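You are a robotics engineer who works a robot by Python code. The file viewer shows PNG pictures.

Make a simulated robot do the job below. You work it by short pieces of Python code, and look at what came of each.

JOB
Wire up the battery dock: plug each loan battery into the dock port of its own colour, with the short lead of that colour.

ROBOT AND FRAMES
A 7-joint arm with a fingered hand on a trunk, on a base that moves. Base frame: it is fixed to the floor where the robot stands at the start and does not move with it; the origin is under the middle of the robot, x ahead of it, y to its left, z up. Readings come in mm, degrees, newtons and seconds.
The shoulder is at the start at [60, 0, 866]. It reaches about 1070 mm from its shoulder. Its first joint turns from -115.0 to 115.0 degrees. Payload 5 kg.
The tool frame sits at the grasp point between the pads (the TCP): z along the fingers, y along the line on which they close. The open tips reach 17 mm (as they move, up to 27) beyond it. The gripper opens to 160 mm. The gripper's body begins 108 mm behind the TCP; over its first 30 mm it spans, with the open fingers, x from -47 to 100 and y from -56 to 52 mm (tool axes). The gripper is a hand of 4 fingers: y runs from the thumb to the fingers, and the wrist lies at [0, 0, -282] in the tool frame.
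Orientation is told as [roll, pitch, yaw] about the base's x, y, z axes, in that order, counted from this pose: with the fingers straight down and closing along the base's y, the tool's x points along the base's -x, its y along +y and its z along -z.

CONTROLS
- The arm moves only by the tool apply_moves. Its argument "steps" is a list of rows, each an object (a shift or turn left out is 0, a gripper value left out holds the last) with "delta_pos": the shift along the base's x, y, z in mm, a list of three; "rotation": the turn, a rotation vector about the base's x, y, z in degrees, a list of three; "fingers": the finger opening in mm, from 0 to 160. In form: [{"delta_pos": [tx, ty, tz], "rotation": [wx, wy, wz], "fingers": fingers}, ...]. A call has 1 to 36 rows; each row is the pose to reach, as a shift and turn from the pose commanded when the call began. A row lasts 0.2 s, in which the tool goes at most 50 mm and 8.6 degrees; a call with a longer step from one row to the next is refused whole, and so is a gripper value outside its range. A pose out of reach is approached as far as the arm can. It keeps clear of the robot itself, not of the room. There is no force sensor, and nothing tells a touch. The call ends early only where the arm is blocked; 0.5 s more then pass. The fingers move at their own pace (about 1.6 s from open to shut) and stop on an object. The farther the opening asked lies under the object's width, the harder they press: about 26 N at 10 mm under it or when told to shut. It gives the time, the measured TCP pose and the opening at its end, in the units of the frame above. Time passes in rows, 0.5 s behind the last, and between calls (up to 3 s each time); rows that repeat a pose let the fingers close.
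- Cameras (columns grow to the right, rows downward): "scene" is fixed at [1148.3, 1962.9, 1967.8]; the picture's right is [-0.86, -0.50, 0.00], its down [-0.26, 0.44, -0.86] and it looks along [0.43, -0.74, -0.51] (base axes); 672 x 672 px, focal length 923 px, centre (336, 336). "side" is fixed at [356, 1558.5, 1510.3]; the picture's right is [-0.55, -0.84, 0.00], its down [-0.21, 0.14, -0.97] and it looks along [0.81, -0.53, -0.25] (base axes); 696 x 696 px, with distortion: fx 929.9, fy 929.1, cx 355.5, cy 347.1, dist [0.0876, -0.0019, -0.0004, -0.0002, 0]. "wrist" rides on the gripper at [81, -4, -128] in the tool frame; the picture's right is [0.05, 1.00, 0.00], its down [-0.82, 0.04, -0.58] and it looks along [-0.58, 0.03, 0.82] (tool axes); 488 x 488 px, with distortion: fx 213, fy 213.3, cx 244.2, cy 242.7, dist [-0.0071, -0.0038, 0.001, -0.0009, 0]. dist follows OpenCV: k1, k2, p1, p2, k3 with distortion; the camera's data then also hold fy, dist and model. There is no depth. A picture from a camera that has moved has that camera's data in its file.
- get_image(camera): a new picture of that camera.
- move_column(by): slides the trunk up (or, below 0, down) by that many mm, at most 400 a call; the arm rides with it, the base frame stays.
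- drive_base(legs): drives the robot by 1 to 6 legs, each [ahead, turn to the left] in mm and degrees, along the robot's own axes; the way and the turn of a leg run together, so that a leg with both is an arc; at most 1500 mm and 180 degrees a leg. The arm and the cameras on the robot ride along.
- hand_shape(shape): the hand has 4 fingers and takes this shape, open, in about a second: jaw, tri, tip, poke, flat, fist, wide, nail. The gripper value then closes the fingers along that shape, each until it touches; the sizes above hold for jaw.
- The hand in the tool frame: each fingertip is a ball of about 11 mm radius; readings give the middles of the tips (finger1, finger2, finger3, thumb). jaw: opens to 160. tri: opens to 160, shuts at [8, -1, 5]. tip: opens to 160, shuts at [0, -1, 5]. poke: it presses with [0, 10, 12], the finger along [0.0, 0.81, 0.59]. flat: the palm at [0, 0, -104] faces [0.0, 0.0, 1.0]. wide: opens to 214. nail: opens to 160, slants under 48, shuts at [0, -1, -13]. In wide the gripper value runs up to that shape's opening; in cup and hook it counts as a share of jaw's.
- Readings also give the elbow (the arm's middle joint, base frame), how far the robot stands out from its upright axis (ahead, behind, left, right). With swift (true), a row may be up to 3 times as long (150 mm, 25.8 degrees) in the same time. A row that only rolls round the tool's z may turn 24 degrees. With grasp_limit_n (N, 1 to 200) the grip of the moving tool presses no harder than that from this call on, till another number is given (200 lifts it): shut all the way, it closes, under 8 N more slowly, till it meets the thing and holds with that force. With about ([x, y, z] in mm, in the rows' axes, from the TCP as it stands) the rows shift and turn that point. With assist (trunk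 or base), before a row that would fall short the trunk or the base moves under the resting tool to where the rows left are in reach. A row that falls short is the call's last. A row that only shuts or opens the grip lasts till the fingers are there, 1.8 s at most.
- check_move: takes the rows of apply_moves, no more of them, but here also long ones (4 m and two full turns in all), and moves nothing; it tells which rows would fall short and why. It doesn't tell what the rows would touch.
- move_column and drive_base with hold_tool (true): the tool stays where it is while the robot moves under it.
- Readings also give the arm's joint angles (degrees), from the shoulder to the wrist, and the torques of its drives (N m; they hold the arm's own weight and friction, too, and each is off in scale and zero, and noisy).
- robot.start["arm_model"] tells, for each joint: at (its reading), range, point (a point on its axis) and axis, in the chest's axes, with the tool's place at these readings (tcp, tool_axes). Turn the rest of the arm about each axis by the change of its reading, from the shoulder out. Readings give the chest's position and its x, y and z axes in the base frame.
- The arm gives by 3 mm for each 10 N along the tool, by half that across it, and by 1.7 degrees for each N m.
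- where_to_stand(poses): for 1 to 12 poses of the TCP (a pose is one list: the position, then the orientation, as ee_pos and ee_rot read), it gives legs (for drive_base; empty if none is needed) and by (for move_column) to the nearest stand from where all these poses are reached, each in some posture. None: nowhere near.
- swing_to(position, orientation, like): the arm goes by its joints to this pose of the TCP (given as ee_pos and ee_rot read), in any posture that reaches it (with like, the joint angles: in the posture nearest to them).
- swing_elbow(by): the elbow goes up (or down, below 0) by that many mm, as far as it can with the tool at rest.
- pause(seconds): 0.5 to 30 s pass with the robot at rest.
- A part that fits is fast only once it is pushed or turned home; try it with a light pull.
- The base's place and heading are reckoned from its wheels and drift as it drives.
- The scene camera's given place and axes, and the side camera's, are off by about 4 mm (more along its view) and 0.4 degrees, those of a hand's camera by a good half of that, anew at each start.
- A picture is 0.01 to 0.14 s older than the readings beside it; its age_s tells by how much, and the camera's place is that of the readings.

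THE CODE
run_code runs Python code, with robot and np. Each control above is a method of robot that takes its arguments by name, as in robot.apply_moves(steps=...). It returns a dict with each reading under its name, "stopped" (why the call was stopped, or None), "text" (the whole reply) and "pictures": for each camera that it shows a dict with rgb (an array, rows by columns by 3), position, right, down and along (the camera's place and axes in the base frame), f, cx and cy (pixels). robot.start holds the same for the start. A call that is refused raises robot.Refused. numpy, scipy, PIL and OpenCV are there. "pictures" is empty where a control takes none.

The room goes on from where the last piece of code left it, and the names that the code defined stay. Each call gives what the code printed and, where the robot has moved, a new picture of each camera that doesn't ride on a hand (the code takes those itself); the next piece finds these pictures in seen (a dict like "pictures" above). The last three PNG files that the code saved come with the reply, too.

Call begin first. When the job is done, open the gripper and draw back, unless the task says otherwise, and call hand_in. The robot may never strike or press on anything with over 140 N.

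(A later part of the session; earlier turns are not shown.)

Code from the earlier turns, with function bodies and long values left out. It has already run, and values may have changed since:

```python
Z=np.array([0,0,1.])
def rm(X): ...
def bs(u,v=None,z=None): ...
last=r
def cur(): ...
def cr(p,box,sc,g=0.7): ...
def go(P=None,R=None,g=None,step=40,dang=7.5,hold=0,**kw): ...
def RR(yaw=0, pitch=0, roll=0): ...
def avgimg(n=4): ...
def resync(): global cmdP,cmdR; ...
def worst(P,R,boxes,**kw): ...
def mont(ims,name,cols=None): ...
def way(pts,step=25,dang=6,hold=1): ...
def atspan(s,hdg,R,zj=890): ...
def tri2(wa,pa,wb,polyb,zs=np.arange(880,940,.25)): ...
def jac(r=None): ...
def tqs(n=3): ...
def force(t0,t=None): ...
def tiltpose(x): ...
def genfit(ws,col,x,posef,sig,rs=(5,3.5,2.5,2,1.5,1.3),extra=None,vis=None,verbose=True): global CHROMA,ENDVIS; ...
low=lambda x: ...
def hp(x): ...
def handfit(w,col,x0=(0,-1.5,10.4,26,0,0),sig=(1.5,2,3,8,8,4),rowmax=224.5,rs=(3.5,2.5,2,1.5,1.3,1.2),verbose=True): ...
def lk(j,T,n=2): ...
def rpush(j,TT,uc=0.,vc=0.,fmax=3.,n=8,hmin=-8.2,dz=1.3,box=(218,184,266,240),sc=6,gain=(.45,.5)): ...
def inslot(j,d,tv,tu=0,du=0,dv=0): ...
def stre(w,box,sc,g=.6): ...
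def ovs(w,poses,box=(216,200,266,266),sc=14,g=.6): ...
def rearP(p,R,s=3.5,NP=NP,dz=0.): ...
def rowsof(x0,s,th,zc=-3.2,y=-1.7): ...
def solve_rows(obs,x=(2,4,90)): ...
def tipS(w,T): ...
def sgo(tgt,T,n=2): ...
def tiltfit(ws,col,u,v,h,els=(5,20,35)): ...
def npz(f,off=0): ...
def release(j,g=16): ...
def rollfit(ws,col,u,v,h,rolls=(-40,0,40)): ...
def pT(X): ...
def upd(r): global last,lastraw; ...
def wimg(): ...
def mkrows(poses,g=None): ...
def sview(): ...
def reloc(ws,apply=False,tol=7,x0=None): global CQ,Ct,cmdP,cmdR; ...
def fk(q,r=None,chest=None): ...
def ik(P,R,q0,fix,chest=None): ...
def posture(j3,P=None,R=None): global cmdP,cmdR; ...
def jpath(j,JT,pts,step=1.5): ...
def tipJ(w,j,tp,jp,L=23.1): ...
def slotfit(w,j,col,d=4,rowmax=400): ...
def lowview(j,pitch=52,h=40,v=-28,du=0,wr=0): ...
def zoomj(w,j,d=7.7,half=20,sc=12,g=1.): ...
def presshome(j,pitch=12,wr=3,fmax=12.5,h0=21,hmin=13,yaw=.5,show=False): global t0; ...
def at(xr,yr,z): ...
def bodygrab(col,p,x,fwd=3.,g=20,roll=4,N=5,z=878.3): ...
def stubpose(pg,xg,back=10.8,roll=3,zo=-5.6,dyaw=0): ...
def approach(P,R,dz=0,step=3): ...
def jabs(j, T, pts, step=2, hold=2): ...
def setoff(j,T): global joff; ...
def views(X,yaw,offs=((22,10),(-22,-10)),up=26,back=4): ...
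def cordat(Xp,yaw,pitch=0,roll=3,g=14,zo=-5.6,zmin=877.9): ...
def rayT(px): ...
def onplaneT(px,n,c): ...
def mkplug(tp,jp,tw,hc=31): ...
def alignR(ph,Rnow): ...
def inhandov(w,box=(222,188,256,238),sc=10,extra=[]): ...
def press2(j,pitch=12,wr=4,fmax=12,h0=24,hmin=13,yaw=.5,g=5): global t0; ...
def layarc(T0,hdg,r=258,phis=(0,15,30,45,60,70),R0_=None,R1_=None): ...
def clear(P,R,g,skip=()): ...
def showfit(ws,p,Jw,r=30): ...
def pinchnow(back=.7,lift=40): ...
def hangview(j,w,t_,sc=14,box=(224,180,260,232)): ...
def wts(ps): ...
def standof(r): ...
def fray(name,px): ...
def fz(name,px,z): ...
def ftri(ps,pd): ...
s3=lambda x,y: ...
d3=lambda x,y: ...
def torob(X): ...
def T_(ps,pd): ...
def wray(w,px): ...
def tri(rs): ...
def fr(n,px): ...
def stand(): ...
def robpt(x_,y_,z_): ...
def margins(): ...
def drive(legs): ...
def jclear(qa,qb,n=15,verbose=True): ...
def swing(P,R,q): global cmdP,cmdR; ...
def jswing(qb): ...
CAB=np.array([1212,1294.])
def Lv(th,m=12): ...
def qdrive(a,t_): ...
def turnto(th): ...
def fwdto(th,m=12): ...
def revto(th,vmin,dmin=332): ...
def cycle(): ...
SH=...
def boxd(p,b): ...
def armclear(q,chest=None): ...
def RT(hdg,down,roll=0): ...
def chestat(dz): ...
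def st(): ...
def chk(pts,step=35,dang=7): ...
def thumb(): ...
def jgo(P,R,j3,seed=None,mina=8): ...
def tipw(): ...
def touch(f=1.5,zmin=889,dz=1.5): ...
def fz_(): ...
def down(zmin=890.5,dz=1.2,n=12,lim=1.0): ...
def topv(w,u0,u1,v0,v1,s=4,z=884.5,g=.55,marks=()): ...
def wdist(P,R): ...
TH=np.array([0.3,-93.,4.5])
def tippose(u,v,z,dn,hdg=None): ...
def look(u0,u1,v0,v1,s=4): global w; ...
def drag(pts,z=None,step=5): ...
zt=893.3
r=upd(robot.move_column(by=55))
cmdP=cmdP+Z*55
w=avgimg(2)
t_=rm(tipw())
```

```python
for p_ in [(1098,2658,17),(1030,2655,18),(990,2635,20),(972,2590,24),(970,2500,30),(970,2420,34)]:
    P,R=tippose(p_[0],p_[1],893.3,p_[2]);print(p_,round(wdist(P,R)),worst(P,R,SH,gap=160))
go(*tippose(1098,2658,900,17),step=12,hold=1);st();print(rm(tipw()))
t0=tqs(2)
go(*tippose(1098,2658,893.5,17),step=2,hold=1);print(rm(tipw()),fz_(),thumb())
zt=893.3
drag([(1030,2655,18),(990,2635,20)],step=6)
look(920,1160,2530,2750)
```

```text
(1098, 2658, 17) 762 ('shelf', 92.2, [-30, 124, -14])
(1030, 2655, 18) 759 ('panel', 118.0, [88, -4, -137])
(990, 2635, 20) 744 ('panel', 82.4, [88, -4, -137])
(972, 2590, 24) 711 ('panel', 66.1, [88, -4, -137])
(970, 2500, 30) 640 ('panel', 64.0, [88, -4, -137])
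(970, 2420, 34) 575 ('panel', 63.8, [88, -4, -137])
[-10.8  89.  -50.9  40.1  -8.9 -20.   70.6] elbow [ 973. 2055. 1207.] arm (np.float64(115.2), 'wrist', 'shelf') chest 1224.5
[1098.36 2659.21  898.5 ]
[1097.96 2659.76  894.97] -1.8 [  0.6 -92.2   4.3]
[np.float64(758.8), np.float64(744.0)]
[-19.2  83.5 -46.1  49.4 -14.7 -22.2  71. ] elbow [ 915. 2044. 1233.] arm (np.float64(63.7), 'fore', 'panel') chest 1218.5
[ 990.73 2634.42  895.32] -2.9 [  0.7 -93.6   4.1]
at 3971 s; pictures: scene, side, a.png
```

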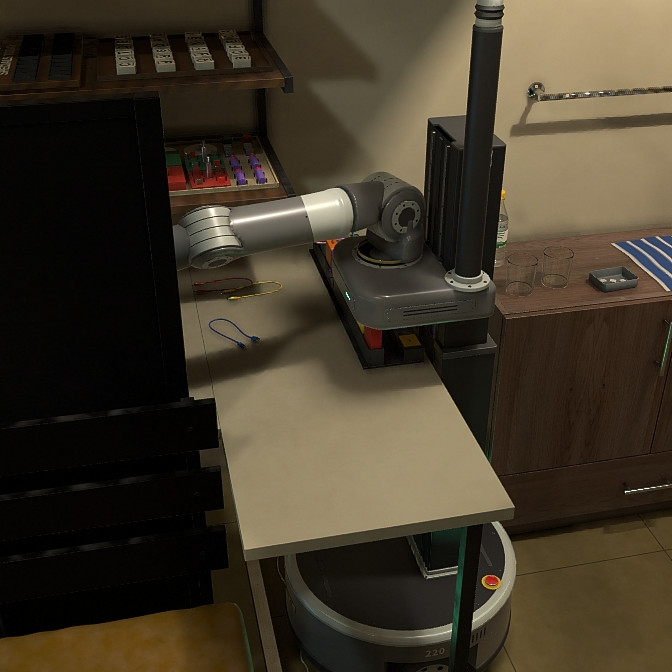

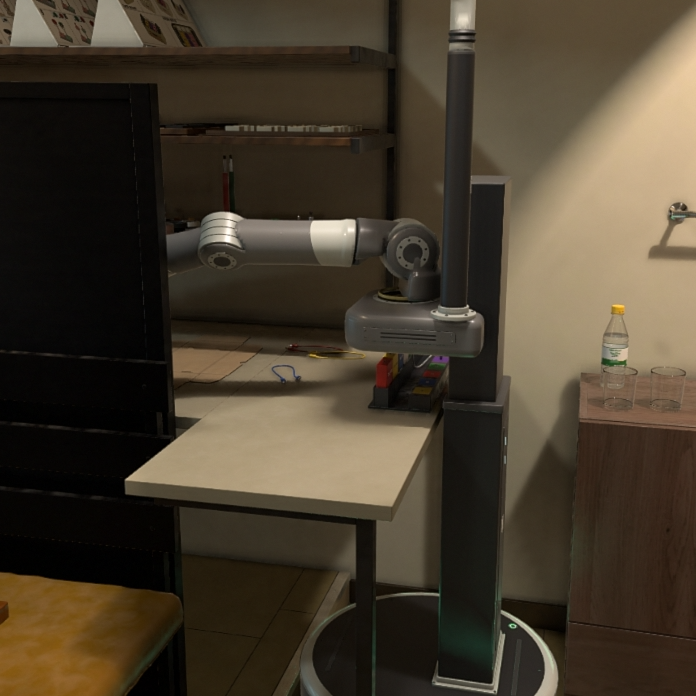

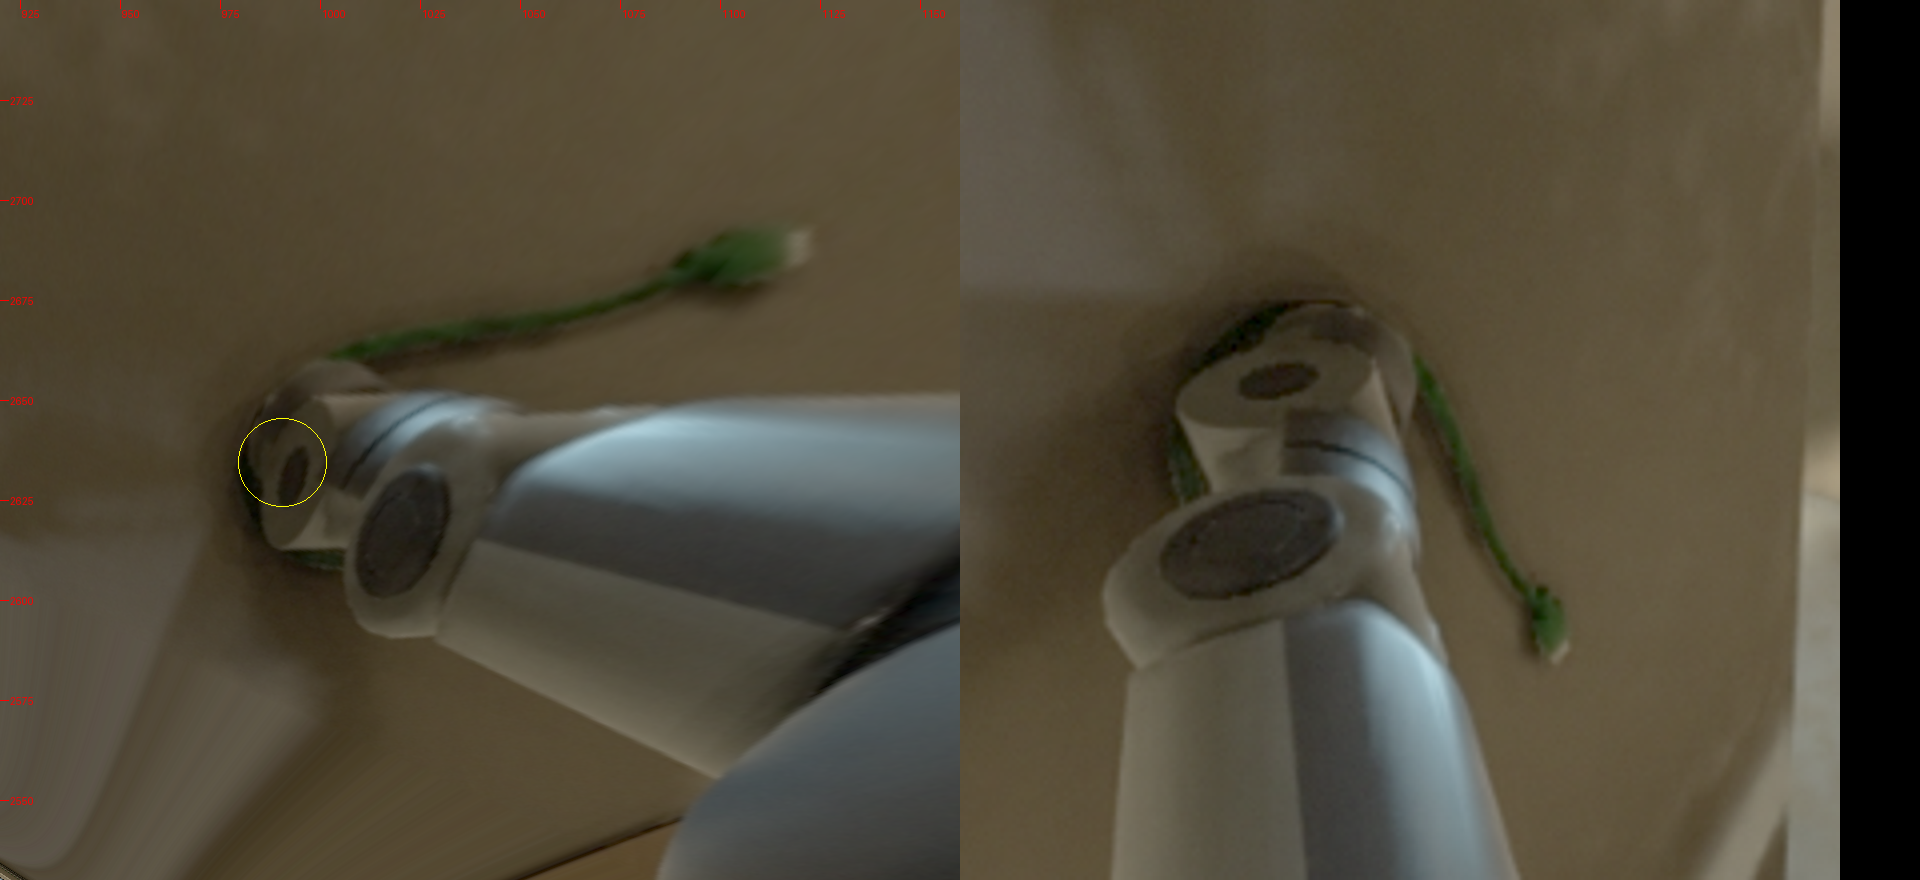

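```python
def dragchk(pts,step=6):
    for p_ in pts:
        drag([p_],step=step)
        if armclear(np.array(last['joint angles']))[0]<35 or last['chest position'][2]<1195: print('stop');break
dragchk([(975,2595,24),(972,2550,28),(972,2505,31),(972,2460,34)])
t_=rm(tipw());look(900,1140,t_[1]-50,t_[1]+170)
```

```text
[np.float64(712.6)]
[-22.8  77.3 -42.8  60.6 -19.4 -24.9  71.7] elbow [ 889. 2032. 1277.] arm (np.float64(45.5), 'fore', 'panel') chest 1218.5
[ 977.25 2594.17  894.18] -3.9 [ -0.9 -92.8   3.1]
[np.float64(680.2)]
[-25.6  71.4 -41.3  71.3 -23.8 -27.3  73. ] elbow [ 876. 2019. 1312.] arm (np.float64(38.9), 'fore', 'panel') chest 1218.6
[ 973.37 2548.44  895.15] -6.2 [  0.3 -93.1   4.1]
[np.float64(645.7)]
[-27.9  66.6 -40.4  80.4 -24.4 -29.6  71.9] elbow [ 868. 2006. 1345.] arm (np.float64(36.9), 'fore', 'panel') chest 1218.6
[ 972.07 2504.57  895.63] -8.5 [ -0.2 -92.3   3.7]
[np.float64(611.9)]
[-30.4  62.3 -40.7  88.7 -26.7 -31.2  72.4] elbow [ 856. 1991. 1372.] arm (np.float64(40.3), 'fore', 'panel') chest 1219.7
[ 973.96 2460.08  896.25] -8.7 [ -0.1 -93.2   3.9]
at 3979 s; pictures: scene, side, a.png
```

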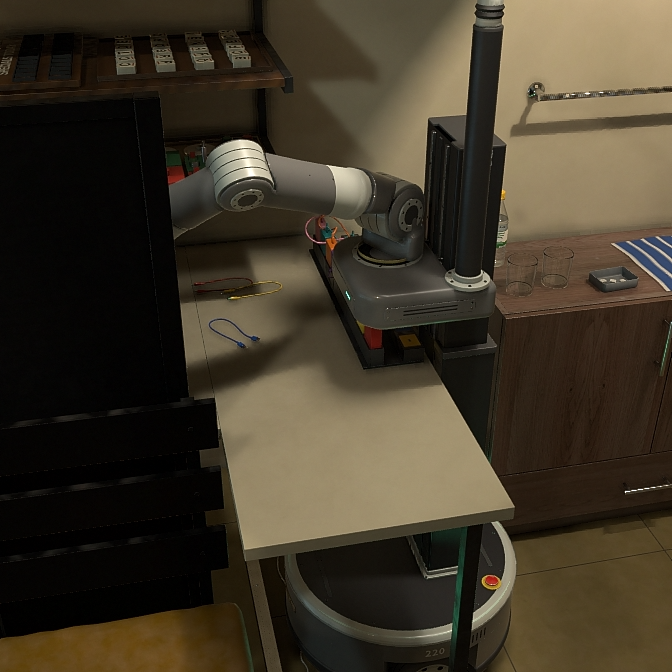

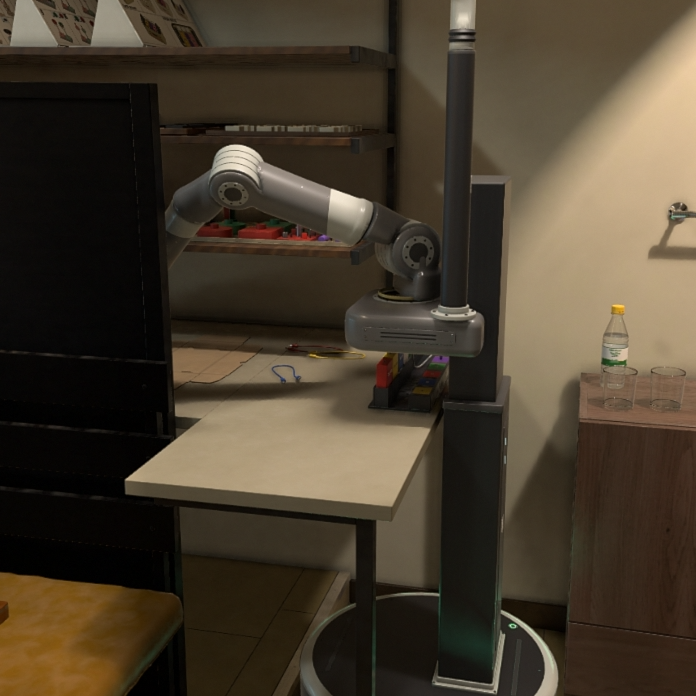

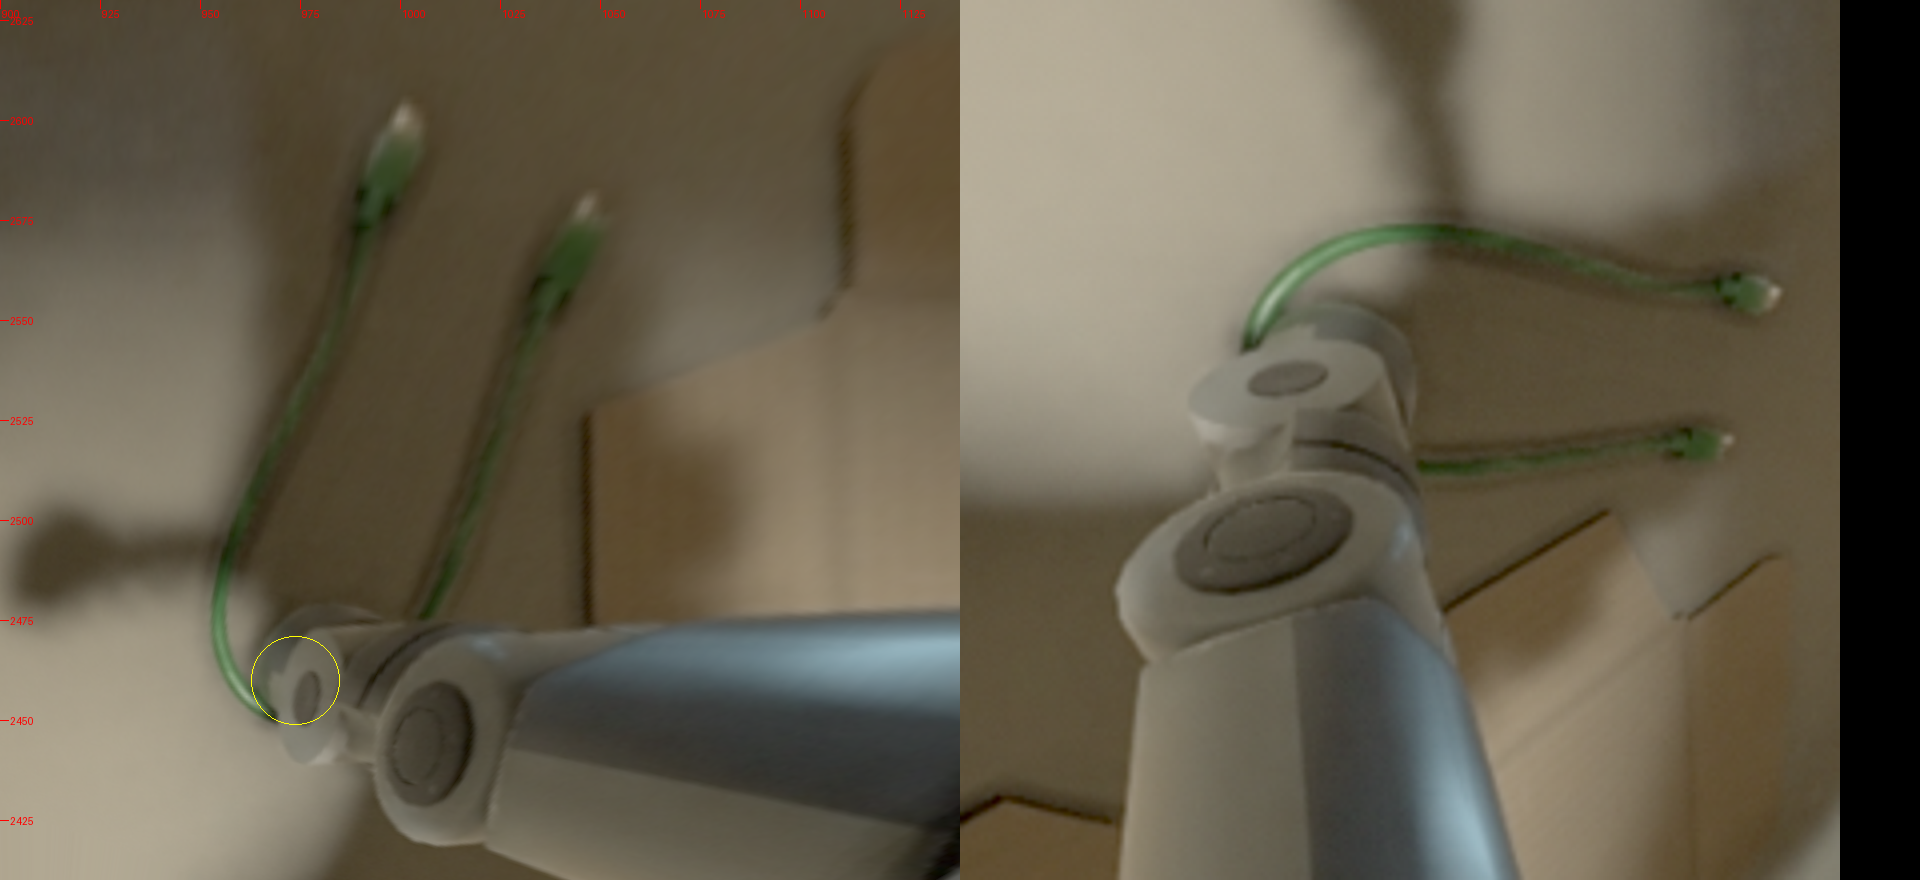

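```python
plan=[(950,2410,38,100),(912,2365,42,108),(890,2310,48,114),(885,2250,54,116),(885,2190,62,116),(890,2130,68,116)]
q=np.array(last['joint angles'])
for u,v,dn,h in plan:
    P,R=tippose(u,v,893.3,dn,h)
    out=[]
    for j3 in (-40,-20,0):
        q2,c=ik(P,R,q,j3);out.append((q2.round(0).tolist(),round(c,2),armclear(q2)[0]))
    q=np.array(out[1][0])
    print((u,v,dn,h),round(wdist(P,R)),worst(P,R,SH,gap=160));[print('    ',o) for o in out]
```

```text
(950, 2410, 38, 100) 581 ('panel', 50.5, [88, -4, -137])
     ([-32.0, 58.0, -40.0, 96.0, -34.0, -36.0, 74.0], np.float64(0.0), np.float64(45.5))
     ([-18.0, 51.0, -20.0, 96.0, -28.0, -26.0, 49.0], np.float64(0.0), np.float64(90.8))
     ([-3.0, 49.0, 0.0, 96.0, -11.0, -20.0, 17.0], np.float64(0.0), np.float64(122.0))
(912, 2365, 42, 108) 560 ('panel', 19.7, [88, -4, -137])
     ([-36.0, 55.0, -40.0, 100.0, -41.0, -39.0, 77.0], np.float64(0.0), np.float64(41.5))
     ([-21.0, 48.0, -20.0, 100.0, -40.0, -28.0, 56.0], np.float64(0.0), np.float64(81.0))
     ([-6.0, 46.0, 0.0, 100.0, -28.0, -19.0, 29.0], np.float64(0.0), np.float64(94.7))
(890, 2310, 48, 114) 537 ('panel', -11.7, [30, 124, -14])
     ([-39.0, 51.0, -40.0, 105.0, -53.0, -39.0, 81.0], np.float64(0.0), np.float64(40.0))
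     ([-24.0, 44.0, -20.0, 105.0, -55.0, -26.0, 65.0], np.float64(0.0), np.float64(72.1))
     ([-8.0, 42.0, 0.0, 105.0, -47.0, -15.0, 43.0], np.float64(0.0), np.float64(73.0))
(885, 2250, 54, 116) 507 ('panel', -27.9, [30, 124, -14])
     ([-42.0, 47.0, -40.0, 111.0, -62.0, -37.0, 85.0], np.float64(0.0), np.float64(42.3))
     ([-27.0, 40.0, -20.0, 111.0, -66.0, -23.0, 72.0], np.float64(0.0), np.float64(60.0))
     ([-10.0, 39.0, 0.0, 111.0, -61.0, -12.0, 54.0], np.float64(0.0), np.float64(60.0))
(885, 2190, 62, 116) 487 ('panel', -35.9, [30, 124, -14])
     ([-46.0, 44.0, -40.0, 115.0, -78.0, -33.0, 97.0], np.float64(0.0), np.float64(38.2))
     ([-29.0, 37.0, -20.0, 115.0, -89.0, -19.0, 94.0], np.float64(0.0), np.float64(45.8))
     ([-13.0, 36.0, -0.0, 115.0, -109.0, -7.0, 102.0], np.float64(0.0), np.float64(45.8))
(890, 2130, 68, 116) 458 ('panel', -35.9, [30, 124, -14])
     ([-49.0, 40.0, -40.0, 120.0, -88.0, -30.0, 105.0], np.float64(0.0), np.float64(40.0))
     ([-32.0, 34.0, -20.0, 120.0, -105.0, -17.0, 109.0], np.float64(0.0), np.float64(40.0))
     ([-15.0, 33.0, 0.0, 120.0, -142.0, -8.0, 136.0], np.float64(0.0), np.float64(40.0))
at 3979 s; pictures: none, as the robot has not moved
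```

```python
def tippose2(u,v,z,dn,h,ro):
    R=RT(h,dn,ro);return bs(u,v,z)-R@TH,R
for ro in (-28,28):
    P,R=tippose2(890,2310,893.3,45,98,ro);print(ro,round(wdist(P,R)),worst(P,R,SH,gap=160),rm(P+R@np.array([81,-4,-128.])).round(0))
sg=1 if worst(*tippose2(890,2310,893.3,45,98,28),SH,gap=160)[1]>worst(*tippose2(890,2310,893.3,45,98,-28),SH,gap=160)[1] else -1
plan=[(950,2410,36,96,12),(912,2365,40,97,24),(890,2310,45,98,30),(885,2250,50,98,30),(885,2190,56,98,30),(890,2130,62,98,30)]
q=np.array(last['joint angles'])
for u,v,dn,h,ro in plan:
    P,R=tippose2(u,v,893.3,dn,h,sg*ro)
    out=[]
    for j3 in (-40,-20):
        q2,c=ik(P,R,q,j3);out.append((q2.round(0).tolist(),round(c,2),armclear(q2)[0]))
    q=np.array(out[0][0])
    print((u,v,dn,h),round(wdist(P,R)),worst(P,R,SH,gap=160));[print('    ',o) for o in out]
print(robot.start['arm_model'])
```

```text
-28 519 ('panel', -40.9, [30, 84, -47]) [ 787. 2230. 1016.]
28 512 ('panel', 33.8, [88, -4, -137]) [ 862. 2295. 1069.]
(950, 2410, 36, 96) 573 ('panel', 65.6, [88, -4, -137])
     ([-32.0, 58.0, -40.0, 98.0, -25.0, -36.0, 81.0], np.float64(0.0), np.float64(49.2))
     ([-18.0, 51.0, -20.0, 98.0, -17.0, -28.0, 53.0], np.float64(0.0), np.float64(95.8))
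(912, 2365, 40, 97) 545 ('panel', 49.5, [88, -4, -137])
     ([-36.0, 55.0, -40.0, 104.0, -29.0, -34.0, 94.0], np.float64(0.0), np.float64(48.0))
     ([-21.0, 48.0, -20.0, 104.0, -18.0, -26.0, 65.0], np.float64(0.0), np.float64(88.8))
(890, 2310, 45, 98) 511 ('panel', 37.9, [88, -4, -137])
     ([-39.0, 51.0, -40.0, 110.0, -34.0, -32.0, 101.0], np.float64(0.0), np.float64(53.2))
     ([-23.0, 44.0, -20.0, 110.0, -21.0, -23.0, 72.0], np.float64(0.0), np.float64(85.7))
(885, 2250, 50, 98) 475 ('panel', 30.6, [88, -4, -137])
     ([-42.0, 46.0, -40.0, 117.0, -40.0, -29.0, 103.0], np.float64(0.0), np.float64(64.2))
     ([-25.0, 39.0, -20.0, 117.0, -24.0, -20.0, 73.0], np.float64(0.0), np.float64(87.8))
(885, 2190, 56, 98) 443 ('panel', 27.9, [88, -4, -137])
     ([-44.0, 42.0, -40.0, 123.0, -49.0, -26.0, 109.0], np.float64(0.0), np.float64(76.5))
     ([-27.0, 35.0, -20.0, 123.0, -33.0, -15.0, 78.0], np.float64(0.0), np.float64(89.3))
(890, 2130, 62, 98) 413 ('panel', 30.2, [88, -4, -137])
     ([-45.0, 38.0, -40.0, 128.0, -61.0, -23.0, 116.0], np.float64(0.0), np.float64(91.7))
     ([-28.0, 32.0, -20.0, 128.0, -47.0, -12.0, 90.0], np.float64(0.0), np.float64(91.7))
{'at': [-25.45, 14.54, 19.87, 59.65, -55.87, 135.57, -97.5], 'range': [[-112.0, 112.0], [-18.0, 155.0], [-147.0, 147.0], [2.0, 147.0], [-164.0, 164.0], [-164.0, 164.0], [-172.0, 172.0]], 'point': [[60.0, -0.1, -99.9], [60.0, -0.1, 0.1], [86.3, 12.4, 112.4], [174.4, 69.2, 365.2], [256.4, 141.5, 438.9], [443.0, 317.1, 515.2], [443.0, 317.1, 445.2]], 'axis': [[0.0, 0.0001, -1.0], [-0.4297, 0.903, 0.0001], [0.2267, 0.1077, 0.968], [-0.7012, 0.7079, 0.0854], [0.6979, 0.6568, 0.2855], [0.1131, 0.8586, -0.4999], [0.0001, 0.0003, -1.0]], 'slides': [False, False, False, False, False, False, False], 'tcp': [443.0, 317.2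, 233.5], 'tool_axes': [[-1.0, 0.0, -0.0001], [0.0, 1.0, 0.0003], [0.0001, 0.0003, -1.0]]}
at 3979 s; pictures: none, as the robot has not moved
```

```python
def drag2(plan,z=893.3,step=6,minarm=30):
    for u,v,dn,h,ro in plan:
        way([tippose2(u,v,z,dn,h,ro)],step=step,dang=2,hold=1);st();print(rm(tipw()),thumb())
        if armclear(np.array(last['joint angles']))[0]<minarm or last['chest position'][2]<1195: print('stop');break
drag2([(950,2410,36,96,12),(912,2365,40,97,24),(890,2310,45,98,30)],z=893.0)
t_=rm(tipw());look(820,1060,t_[1]-50,t_[1]+170)
```

```text
[-30.1  56.3 -37.1  97.8 -25.2 -34.1  77.1] elbow [ 867. 1972. 1407.] arm (np.float64(56.3), 'fore', 'panel') chest 1218.3
[ 950.52 2409.06  895.58] [ -0.1 -93.1   4.8]
[-29.7  50.8 -32.1 103.6 -27.6 -29.8  84.1] elbow [ 877. 1958. 1436.] arm (np.float64(65.2), 'fore', 'panel') chest 1218.5
[ 911.85 2362.13  896.34] [  0.1 -94.2   3.8]
[-29.   45.4 -27.7 110.1 -30.  -25.9  86.4] elbow [ 887. 1939. 1467.] arm (np.float64(75.6), 'fore', 'panel') chest 1218.5
[ 888.67 2308.71  896.67] [  0.4 -93.8   3.7]
at 3986 s; pictures: scene, side, a.png
```

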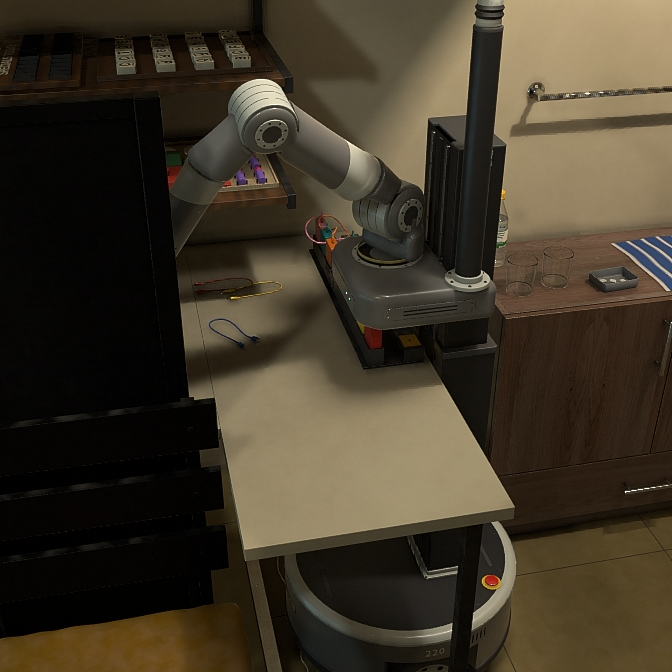

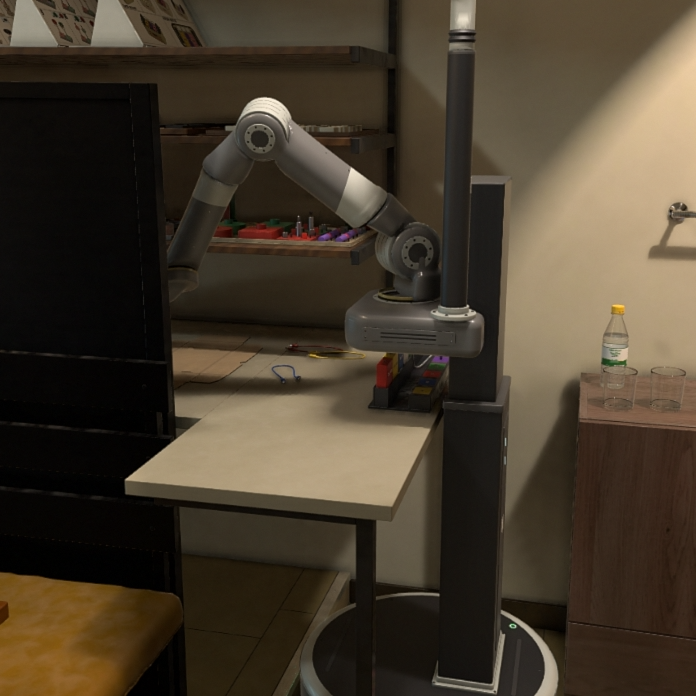

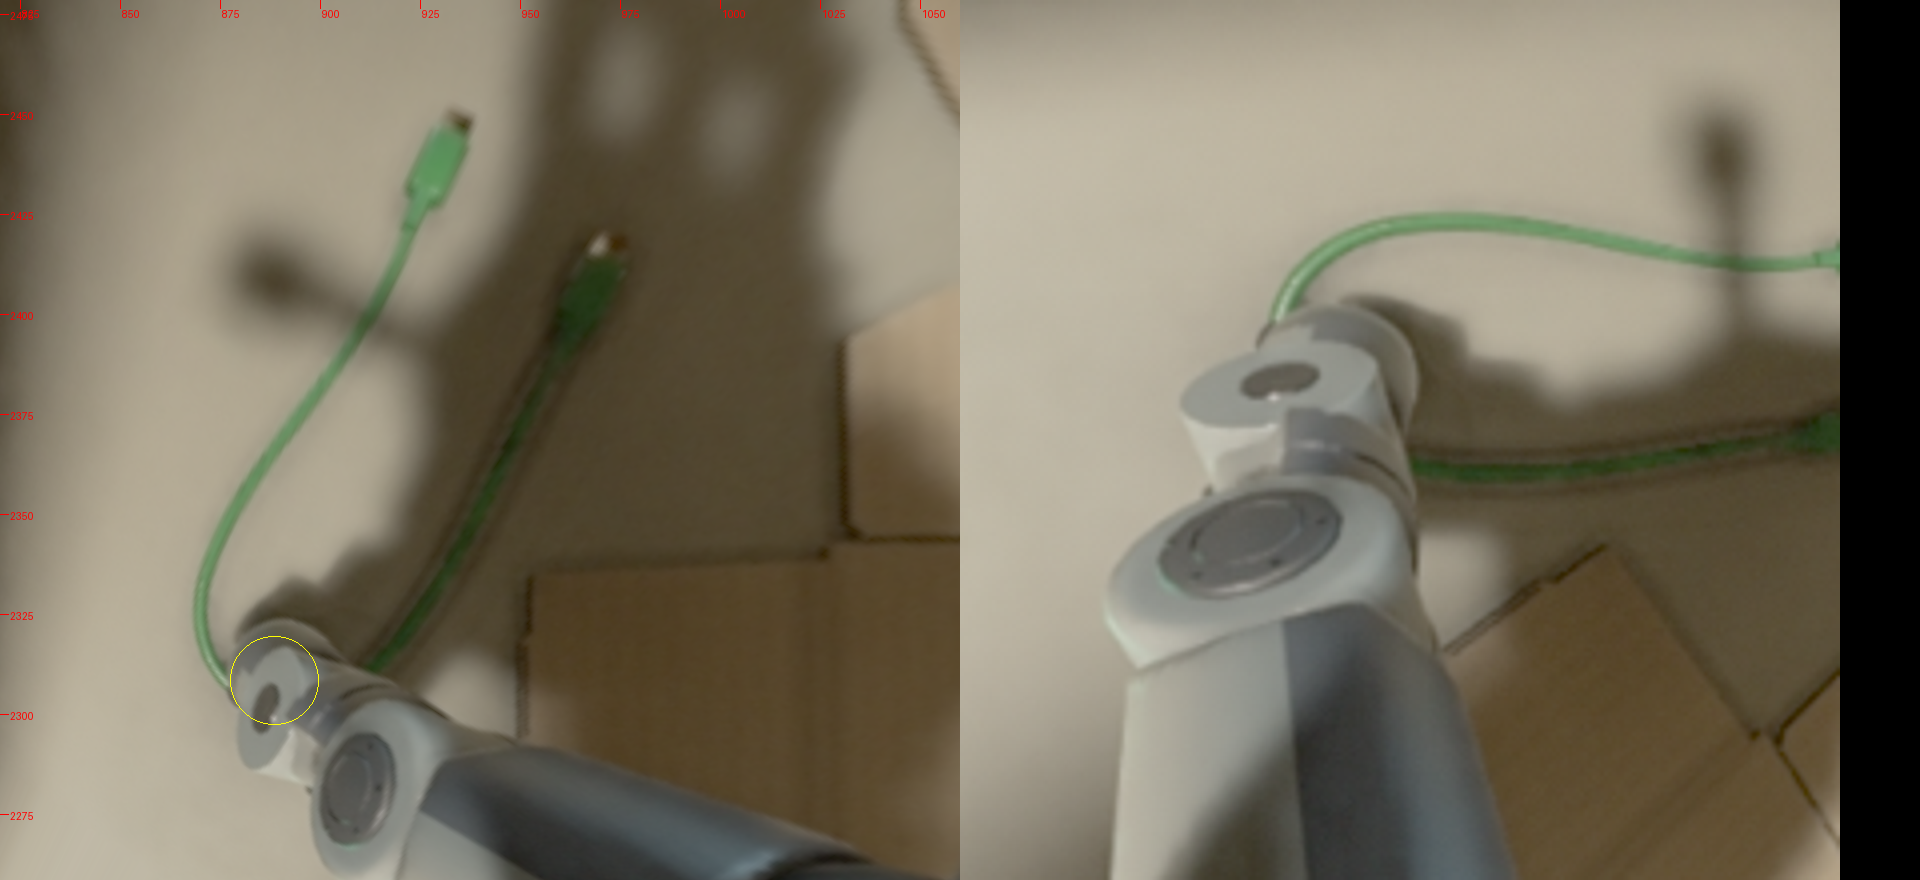

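```python
drag2([(885,2250,50,98,30),(885,2190,56,98,30),(890,2130,62,98,30)],z=895.0)
go(cmdP+Z*90,step=15,hold=1);st()
w=avgimg(2);mont([topv(w,820,1200,2040,2340,s=2.5),cr(w['rgb'],(0,0,488,488),1.9,.7)],'a.png')
```

```text
[-30.9  40.8 -27.  117.1 -33.2 -22.7  86.2] elbow [ 888. 1918. 1489.] arm (np.float64(81.8), 'fore', 'panel') chest 1219.9
[ 884.65 2248.54  895.57] [  0.4 -93.8   3.7]
[-30.1  35.8 -24.  122.9 -39.9 -16.9  87.5] elbow [ 903. 1897. 1514.] arm (np.float64(92.4), 'wrist', 'panel') chest 1218.7
[ 886.38 2189.03  895.17] [  0.  -92.3   4.1]
[-26.1  31.  -18.  128.3 -46.1 -10.3  87.8] elbow [ 924. 1883. 1531.] arm (np.float64(92.8), 'wrist', 'panel') chest 1218.7
[ 890.48 2127.1   895.13] [ -0.4 -93.6   4.4]
[ 10.3  18.7  22.1 127.7 -51.7  11.9  74.7] elbow [1032. 1831. 1570.] arm (np.float64(92.9), 'wrist', 'panel') chest 1218.4
at 3995 s; pictures: scene, side, a.png
```

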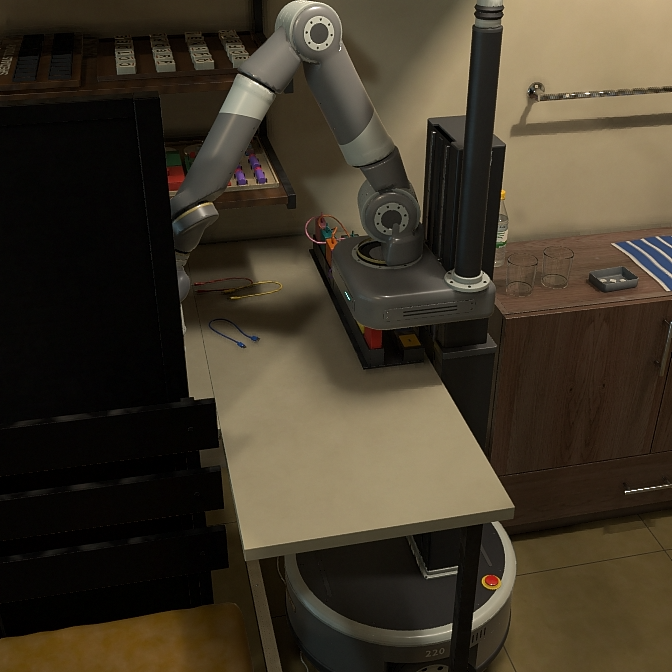

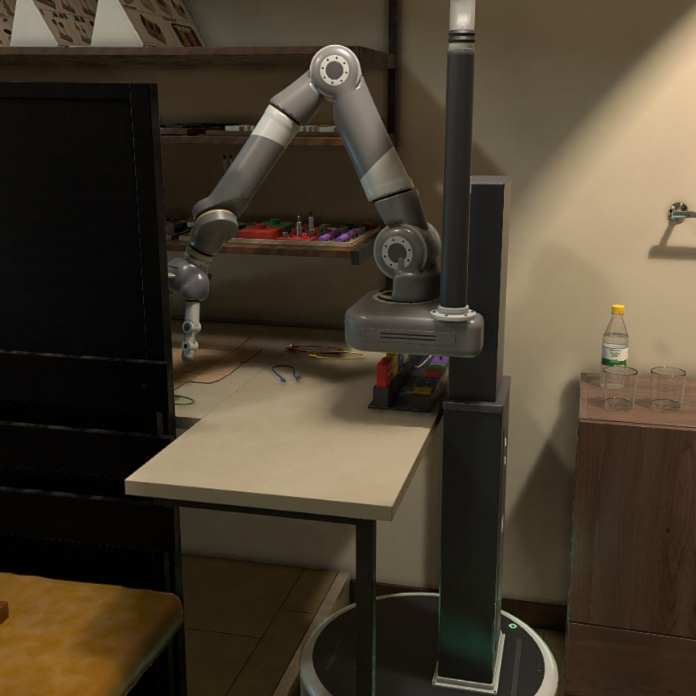

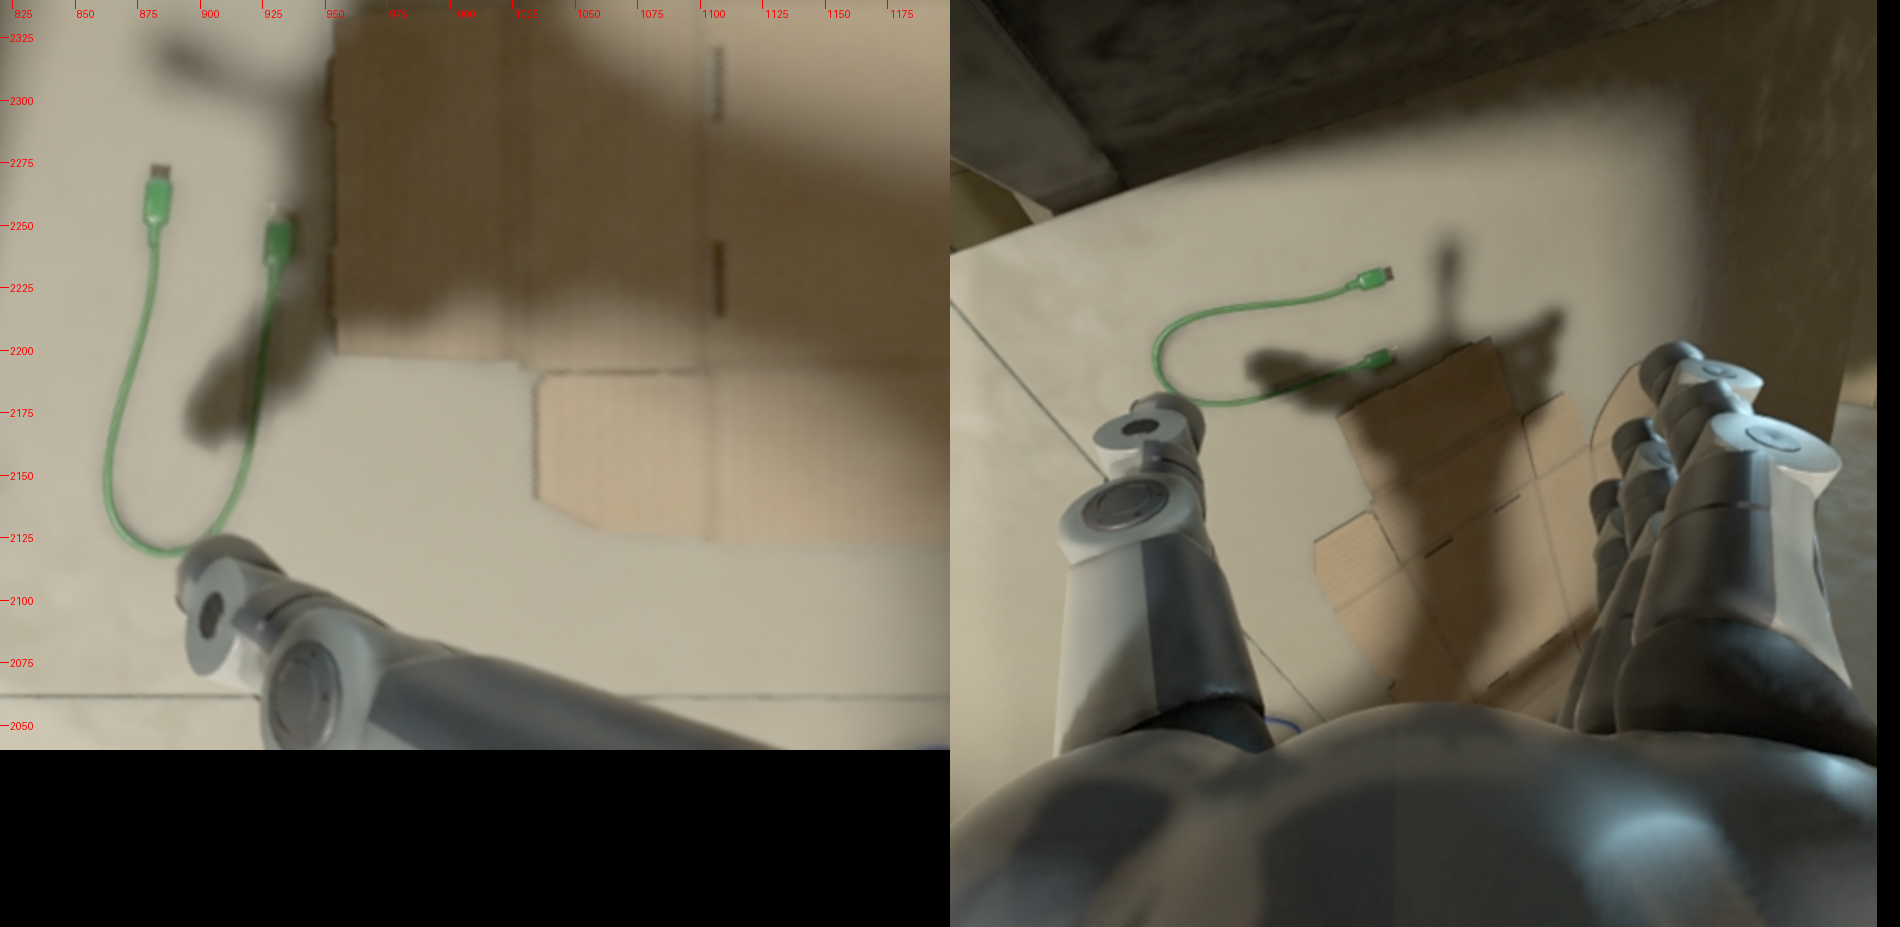

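```python
r=upd(robot.move_column(by=55));cmdP=cmdP+Z*55;print(rm(cmdP));st()
jgo(bs(900,2060,1180),RR(-90,0,0),0)
jgo(robpt(300,270,1250),RR(-75,0,0),0)
resync();margins()
```

```text
[ 926.72 2204.71 1081.71]
[ 10.9  18.8  22.8 127.8 -52.5  12.   75.3] elbow [1033. 1829. 1628.] arm (np.float64(92.8), 'wrist', 'panel') chest 1273.8
like [-17.   4.  -0. 122. -17.  64.  -0.] 0.0 arm (np.float64(52.9), 'wrist', 'panel') hand 11.8 thumb above desk 145.7
None [-14.1, 3.7, 2.3, 121.8, -17.4, 63.7, -0.2] [-0.72  0.33  0.88] chest 1274.0788077891275
[-14.1   3.7   2.3 121.8 -17.4  63.7  -0.2] elbow [1002. 1730. 1659.] arm (np.float64(52.9), 'wrist', 'panel') chest 1274.1
like [-48.  -7.  -0. 122. -22.  77.  12.] 0.0 arm (np.float64(32.9), 'wrist', 'panel') hand -26.7 thumb above desk 281.7
Traceback (most recent call last):
  File "code632", line 3, in <module>
    jgo(robpt(300,270,1250),RR(-75,0,0),0)
    ~~~^^^^^^^^^^^^^^^^^^^^^^^^^^^^^^^^^^^
  File "code609", line 10, in jgo
    if ac[0]<mina or hc<8 or c>.5: raise RuntimeError('not clear')
                                   ^^^^^^^^^^^^^^^^^^^^^^^^^^^^^^^
RuntimeError: not clear
at 3999 s; pictures: scene, side
```

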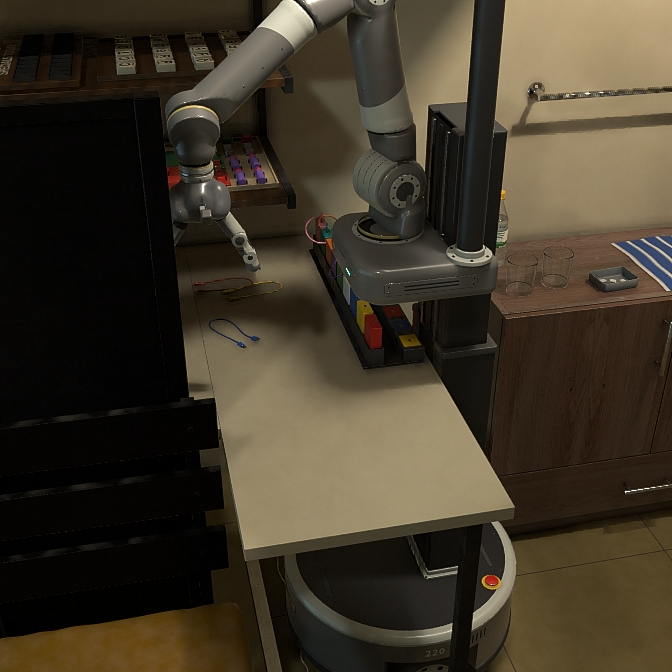

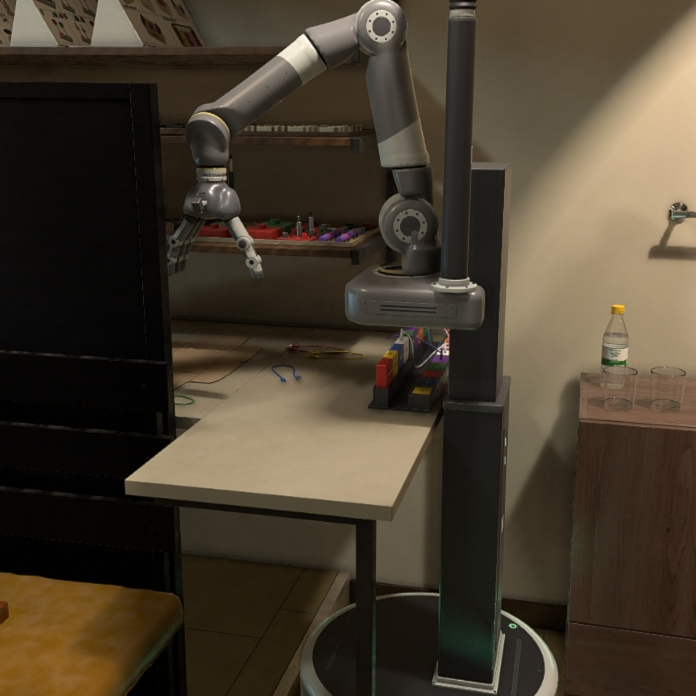

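```python
jgo(bs(915,1990,1290),RR(-40,0,0),0)
jgo(robpt(280,280,1280),RR(20,0,0),0)
resync();margins()
```

```text
like [-17. -13.  -0. 122. -24.  85. -57.] 0.0 arm (np.float64(52.9), 'wrist', 'panel') hand 2.0 thumb above desk 281.7
Traceback (most recent call last):
  File "code633", line 1, in <module>
    jgo(bs(915,1990,1290),RR(-40,0,0),0)
    ~~~^^^^^^^^^^^^^^^^^^^^^^^^^^^^^^^^^
  File "code609", line 10, in jgo
    if ac[0]<mina or hc<8 or c>.5: raise RuntimeError('not clear')
                                   ^^^^^^^^^^^^^^^^^^^^^^^^^^^^^^^
RuntimeError: not clear
at 3999 s; pictures: none, as the robot has not moved
```

```python
jgo(bs(985,2010,1280),RR(-50,0,0),0)
jgo(bs(985,2010,1280),RR(25,0,0),0)
jgo(robpt(280,280,1280),RR(30,0,0),0)
resync();margins()
```

```text
like [ -5. -12.   0. 122. -24.  83. -58.] 0.0 arm (np.float64(52.9), 'wrist', 'panel') hand 25.2 thumb above desk 281.7
None [-6.3, -11.8, -1.1, 122.1, -23.8, 82.6, -57.7] [-0.03 -0.59  0.18] chest 1274.2788077891275
[ -6.3 -11.8  -1.1 122.1 -23.8  82.6 -57.7] elbow [1023. 1632. 1661.] arm (np.float64(150.8), 'wrist', 'panel') chest 1274.3
like [  -5.  -12.    0.  122.  -24.   83. -133.] 0.0 arm (np.float64(150.8), 'wrist', 'panel') hand 63.8 thumb above desk 382.1
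None [-6.0, -11.8, -0.8, 122.0, -23.7, 82.7, -133.3] [ 0.18 -0.65  0.18] chest 1274.0788077891275
[  -6.   -11.8   -0.8  122.   -23.7   82.7 -133.3] elbow [1023. 1632. 1661.] arm (np.float64(150.9), 'wrist', 'panel') chest 1274.1
like [-52.  -9.   0. 120. -24.  82. -92.] 0.0 arm (np.float64(80.8), 'wrist', 'panel') hand 65.5 thumb above desk 382.1
None [-46.9, -9.3, 4.4, 119.9, -23.0, 82.5, -91.9] [-0.38  0.53 -0.52] chest 1273.9788077891276
[-46.9  -9.3   4.4 119.9 -23.   82.5 -91.9] elbow [1035. 1648. 1659.] arm (np.float64(159.7), 'wrist', 'panel') chest 1274.0
stand [1019.1 1612. ] 90.6 column to desk 7.9 base to cabinet 69.9 to step 37 chest z 1274.0
at 4007 s; pictures: scene, side
```

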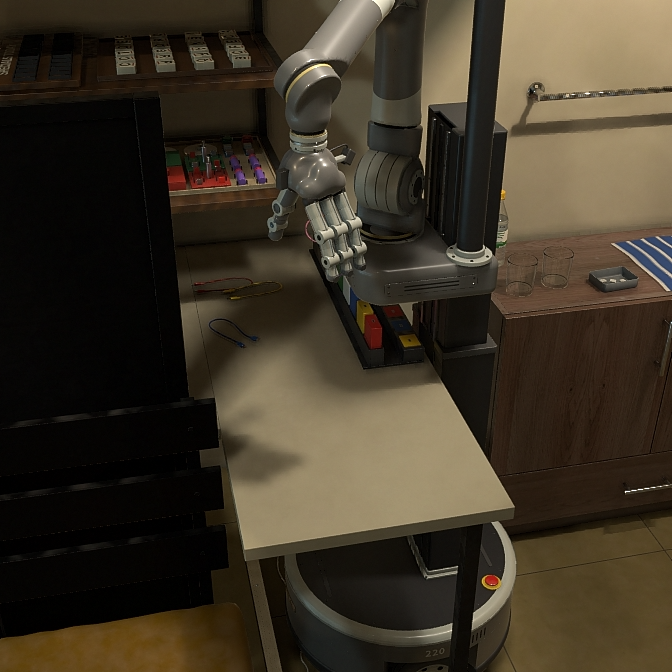

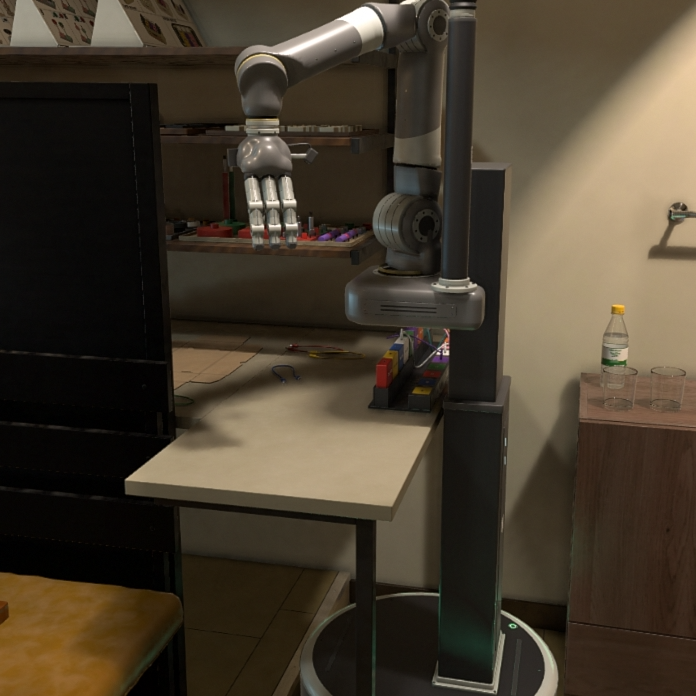

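```python
def thmin(v,m=10):
    for th in np.arange(30,90.1,.5):
        if Lv(th,m)>=v: return th
    return 90.
def dneed(c,th):
    b=np.degrees(np.arctan2(CAB[1]-c[1],CAB[0]-c[0]));off=abs(b-(th-90));return 353 if off<15 else (353-21*(off-15)/15 if off<30 else 332)
def tryout(c):
    c=c.copy();legs=[]
    while c[1]>1500:
        th=max(thmin(c[1]),48);d=np.array([np.cos(np.radians(th)),np.sin(np.radians(th))]);L=20 if th>48 else 60
        for t_ in np.linspace(0,L,5):
            if np.linalg.norm(c-d*t_-CAB)<dneed(c-d*t_,th)-2: return None
        c=c-d*L;legs.append((th,-L,c.round(0)))
    return legs
c=np.array([1019.1,1586.]);plan=[]
for k in range(12):
    o=tryout(c)
    if o: print('out',o);break
    th=thmin(c[1]);d=np.array([np.cos(np.radians(th)),np.sin(np.radians(th))]);t_=0
    while np.linalg.norm(c-d*(t_+1)-CAB)>dneed(c-d*(t_+1),th) and t_<60:t_+=1
    c=c-d*t_;plan.append((th,-t_,c.round(0)))
    best=max(((Lv(a,10)-c[1])/np.tan(np.radians(a))*2,a) for a in np.arange(45,89,1.));a=best[1]
    L=(Lv(a,10)-c[1])/np.sin(np.radians(a));c=c+L*np.array([-np.cos(np.radians(a)),np.sin(np.radians(a))]);plan.append((180-a,round(L),c.round(0)))
print(plan)
```

```text
out [(np.float64(69.0), -20, array([ 955., 1550.])), (np.float64(60.0), -20, array([ 945., 1533.])), (np.float64(51.5), -20, array([ 933., 1517.])), (48, -60, array([ 893., 1473.]))]
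[(np.float64(77.5), -26, array([1013., 1561.])), (np.float64(103.0), 25, array([1008., 1585.])), (np.float64(77.0), -37, array([ 999., 1549.])), (np.float64(106.0), 31, array([ 991., 1579.])), (np.float64(74.0), -50, array([ 977., 1531.])), (np.float64(111.0), 40, array([ 963., 1569.]))]
at 4007 s; pictures: none, as the robot has not moved
```

```python
def leg(th,L):
    c,h=stand()
    if c[1]>Lv(th,5): raise RuntimeError('no room to turn')
    if abs(th-h)>.8: qdrive(0,th-h)
    c,h=stand()
    if L>0: L=min(L,(Lv(h,10)-c[1])/np.sin(np.radians(h)))
    qdrive(L,0);c,h=stand();print(c.round(1),round(h,1),round(np.linalg.norm(c-CAB)))
try:
    qdrive(-27,0);print(stand())
    for th,L,_ in plan: leg(th,L)
finally:
    resync();margins()
```

```text
(array([1021.78, 1582.78]), np.float64(90.59786252958398))
[1009.9 1557.9] 77.8 332
[1006.8 1584.4] 103.0 356
[ 998.  1544.4] 76.7 329
[ 989.6 1577. ] 105.5 360
[ 976.5 1526.9] 73.9 331
[ 960.8 1567.8] 110.4 372
stand [ 960.8 1567.8] 110.4 column to desk 12.2 base to cabinet 69.6 to step 81 chest z 1273.5
at 4027 s; pictures: scene, side
```

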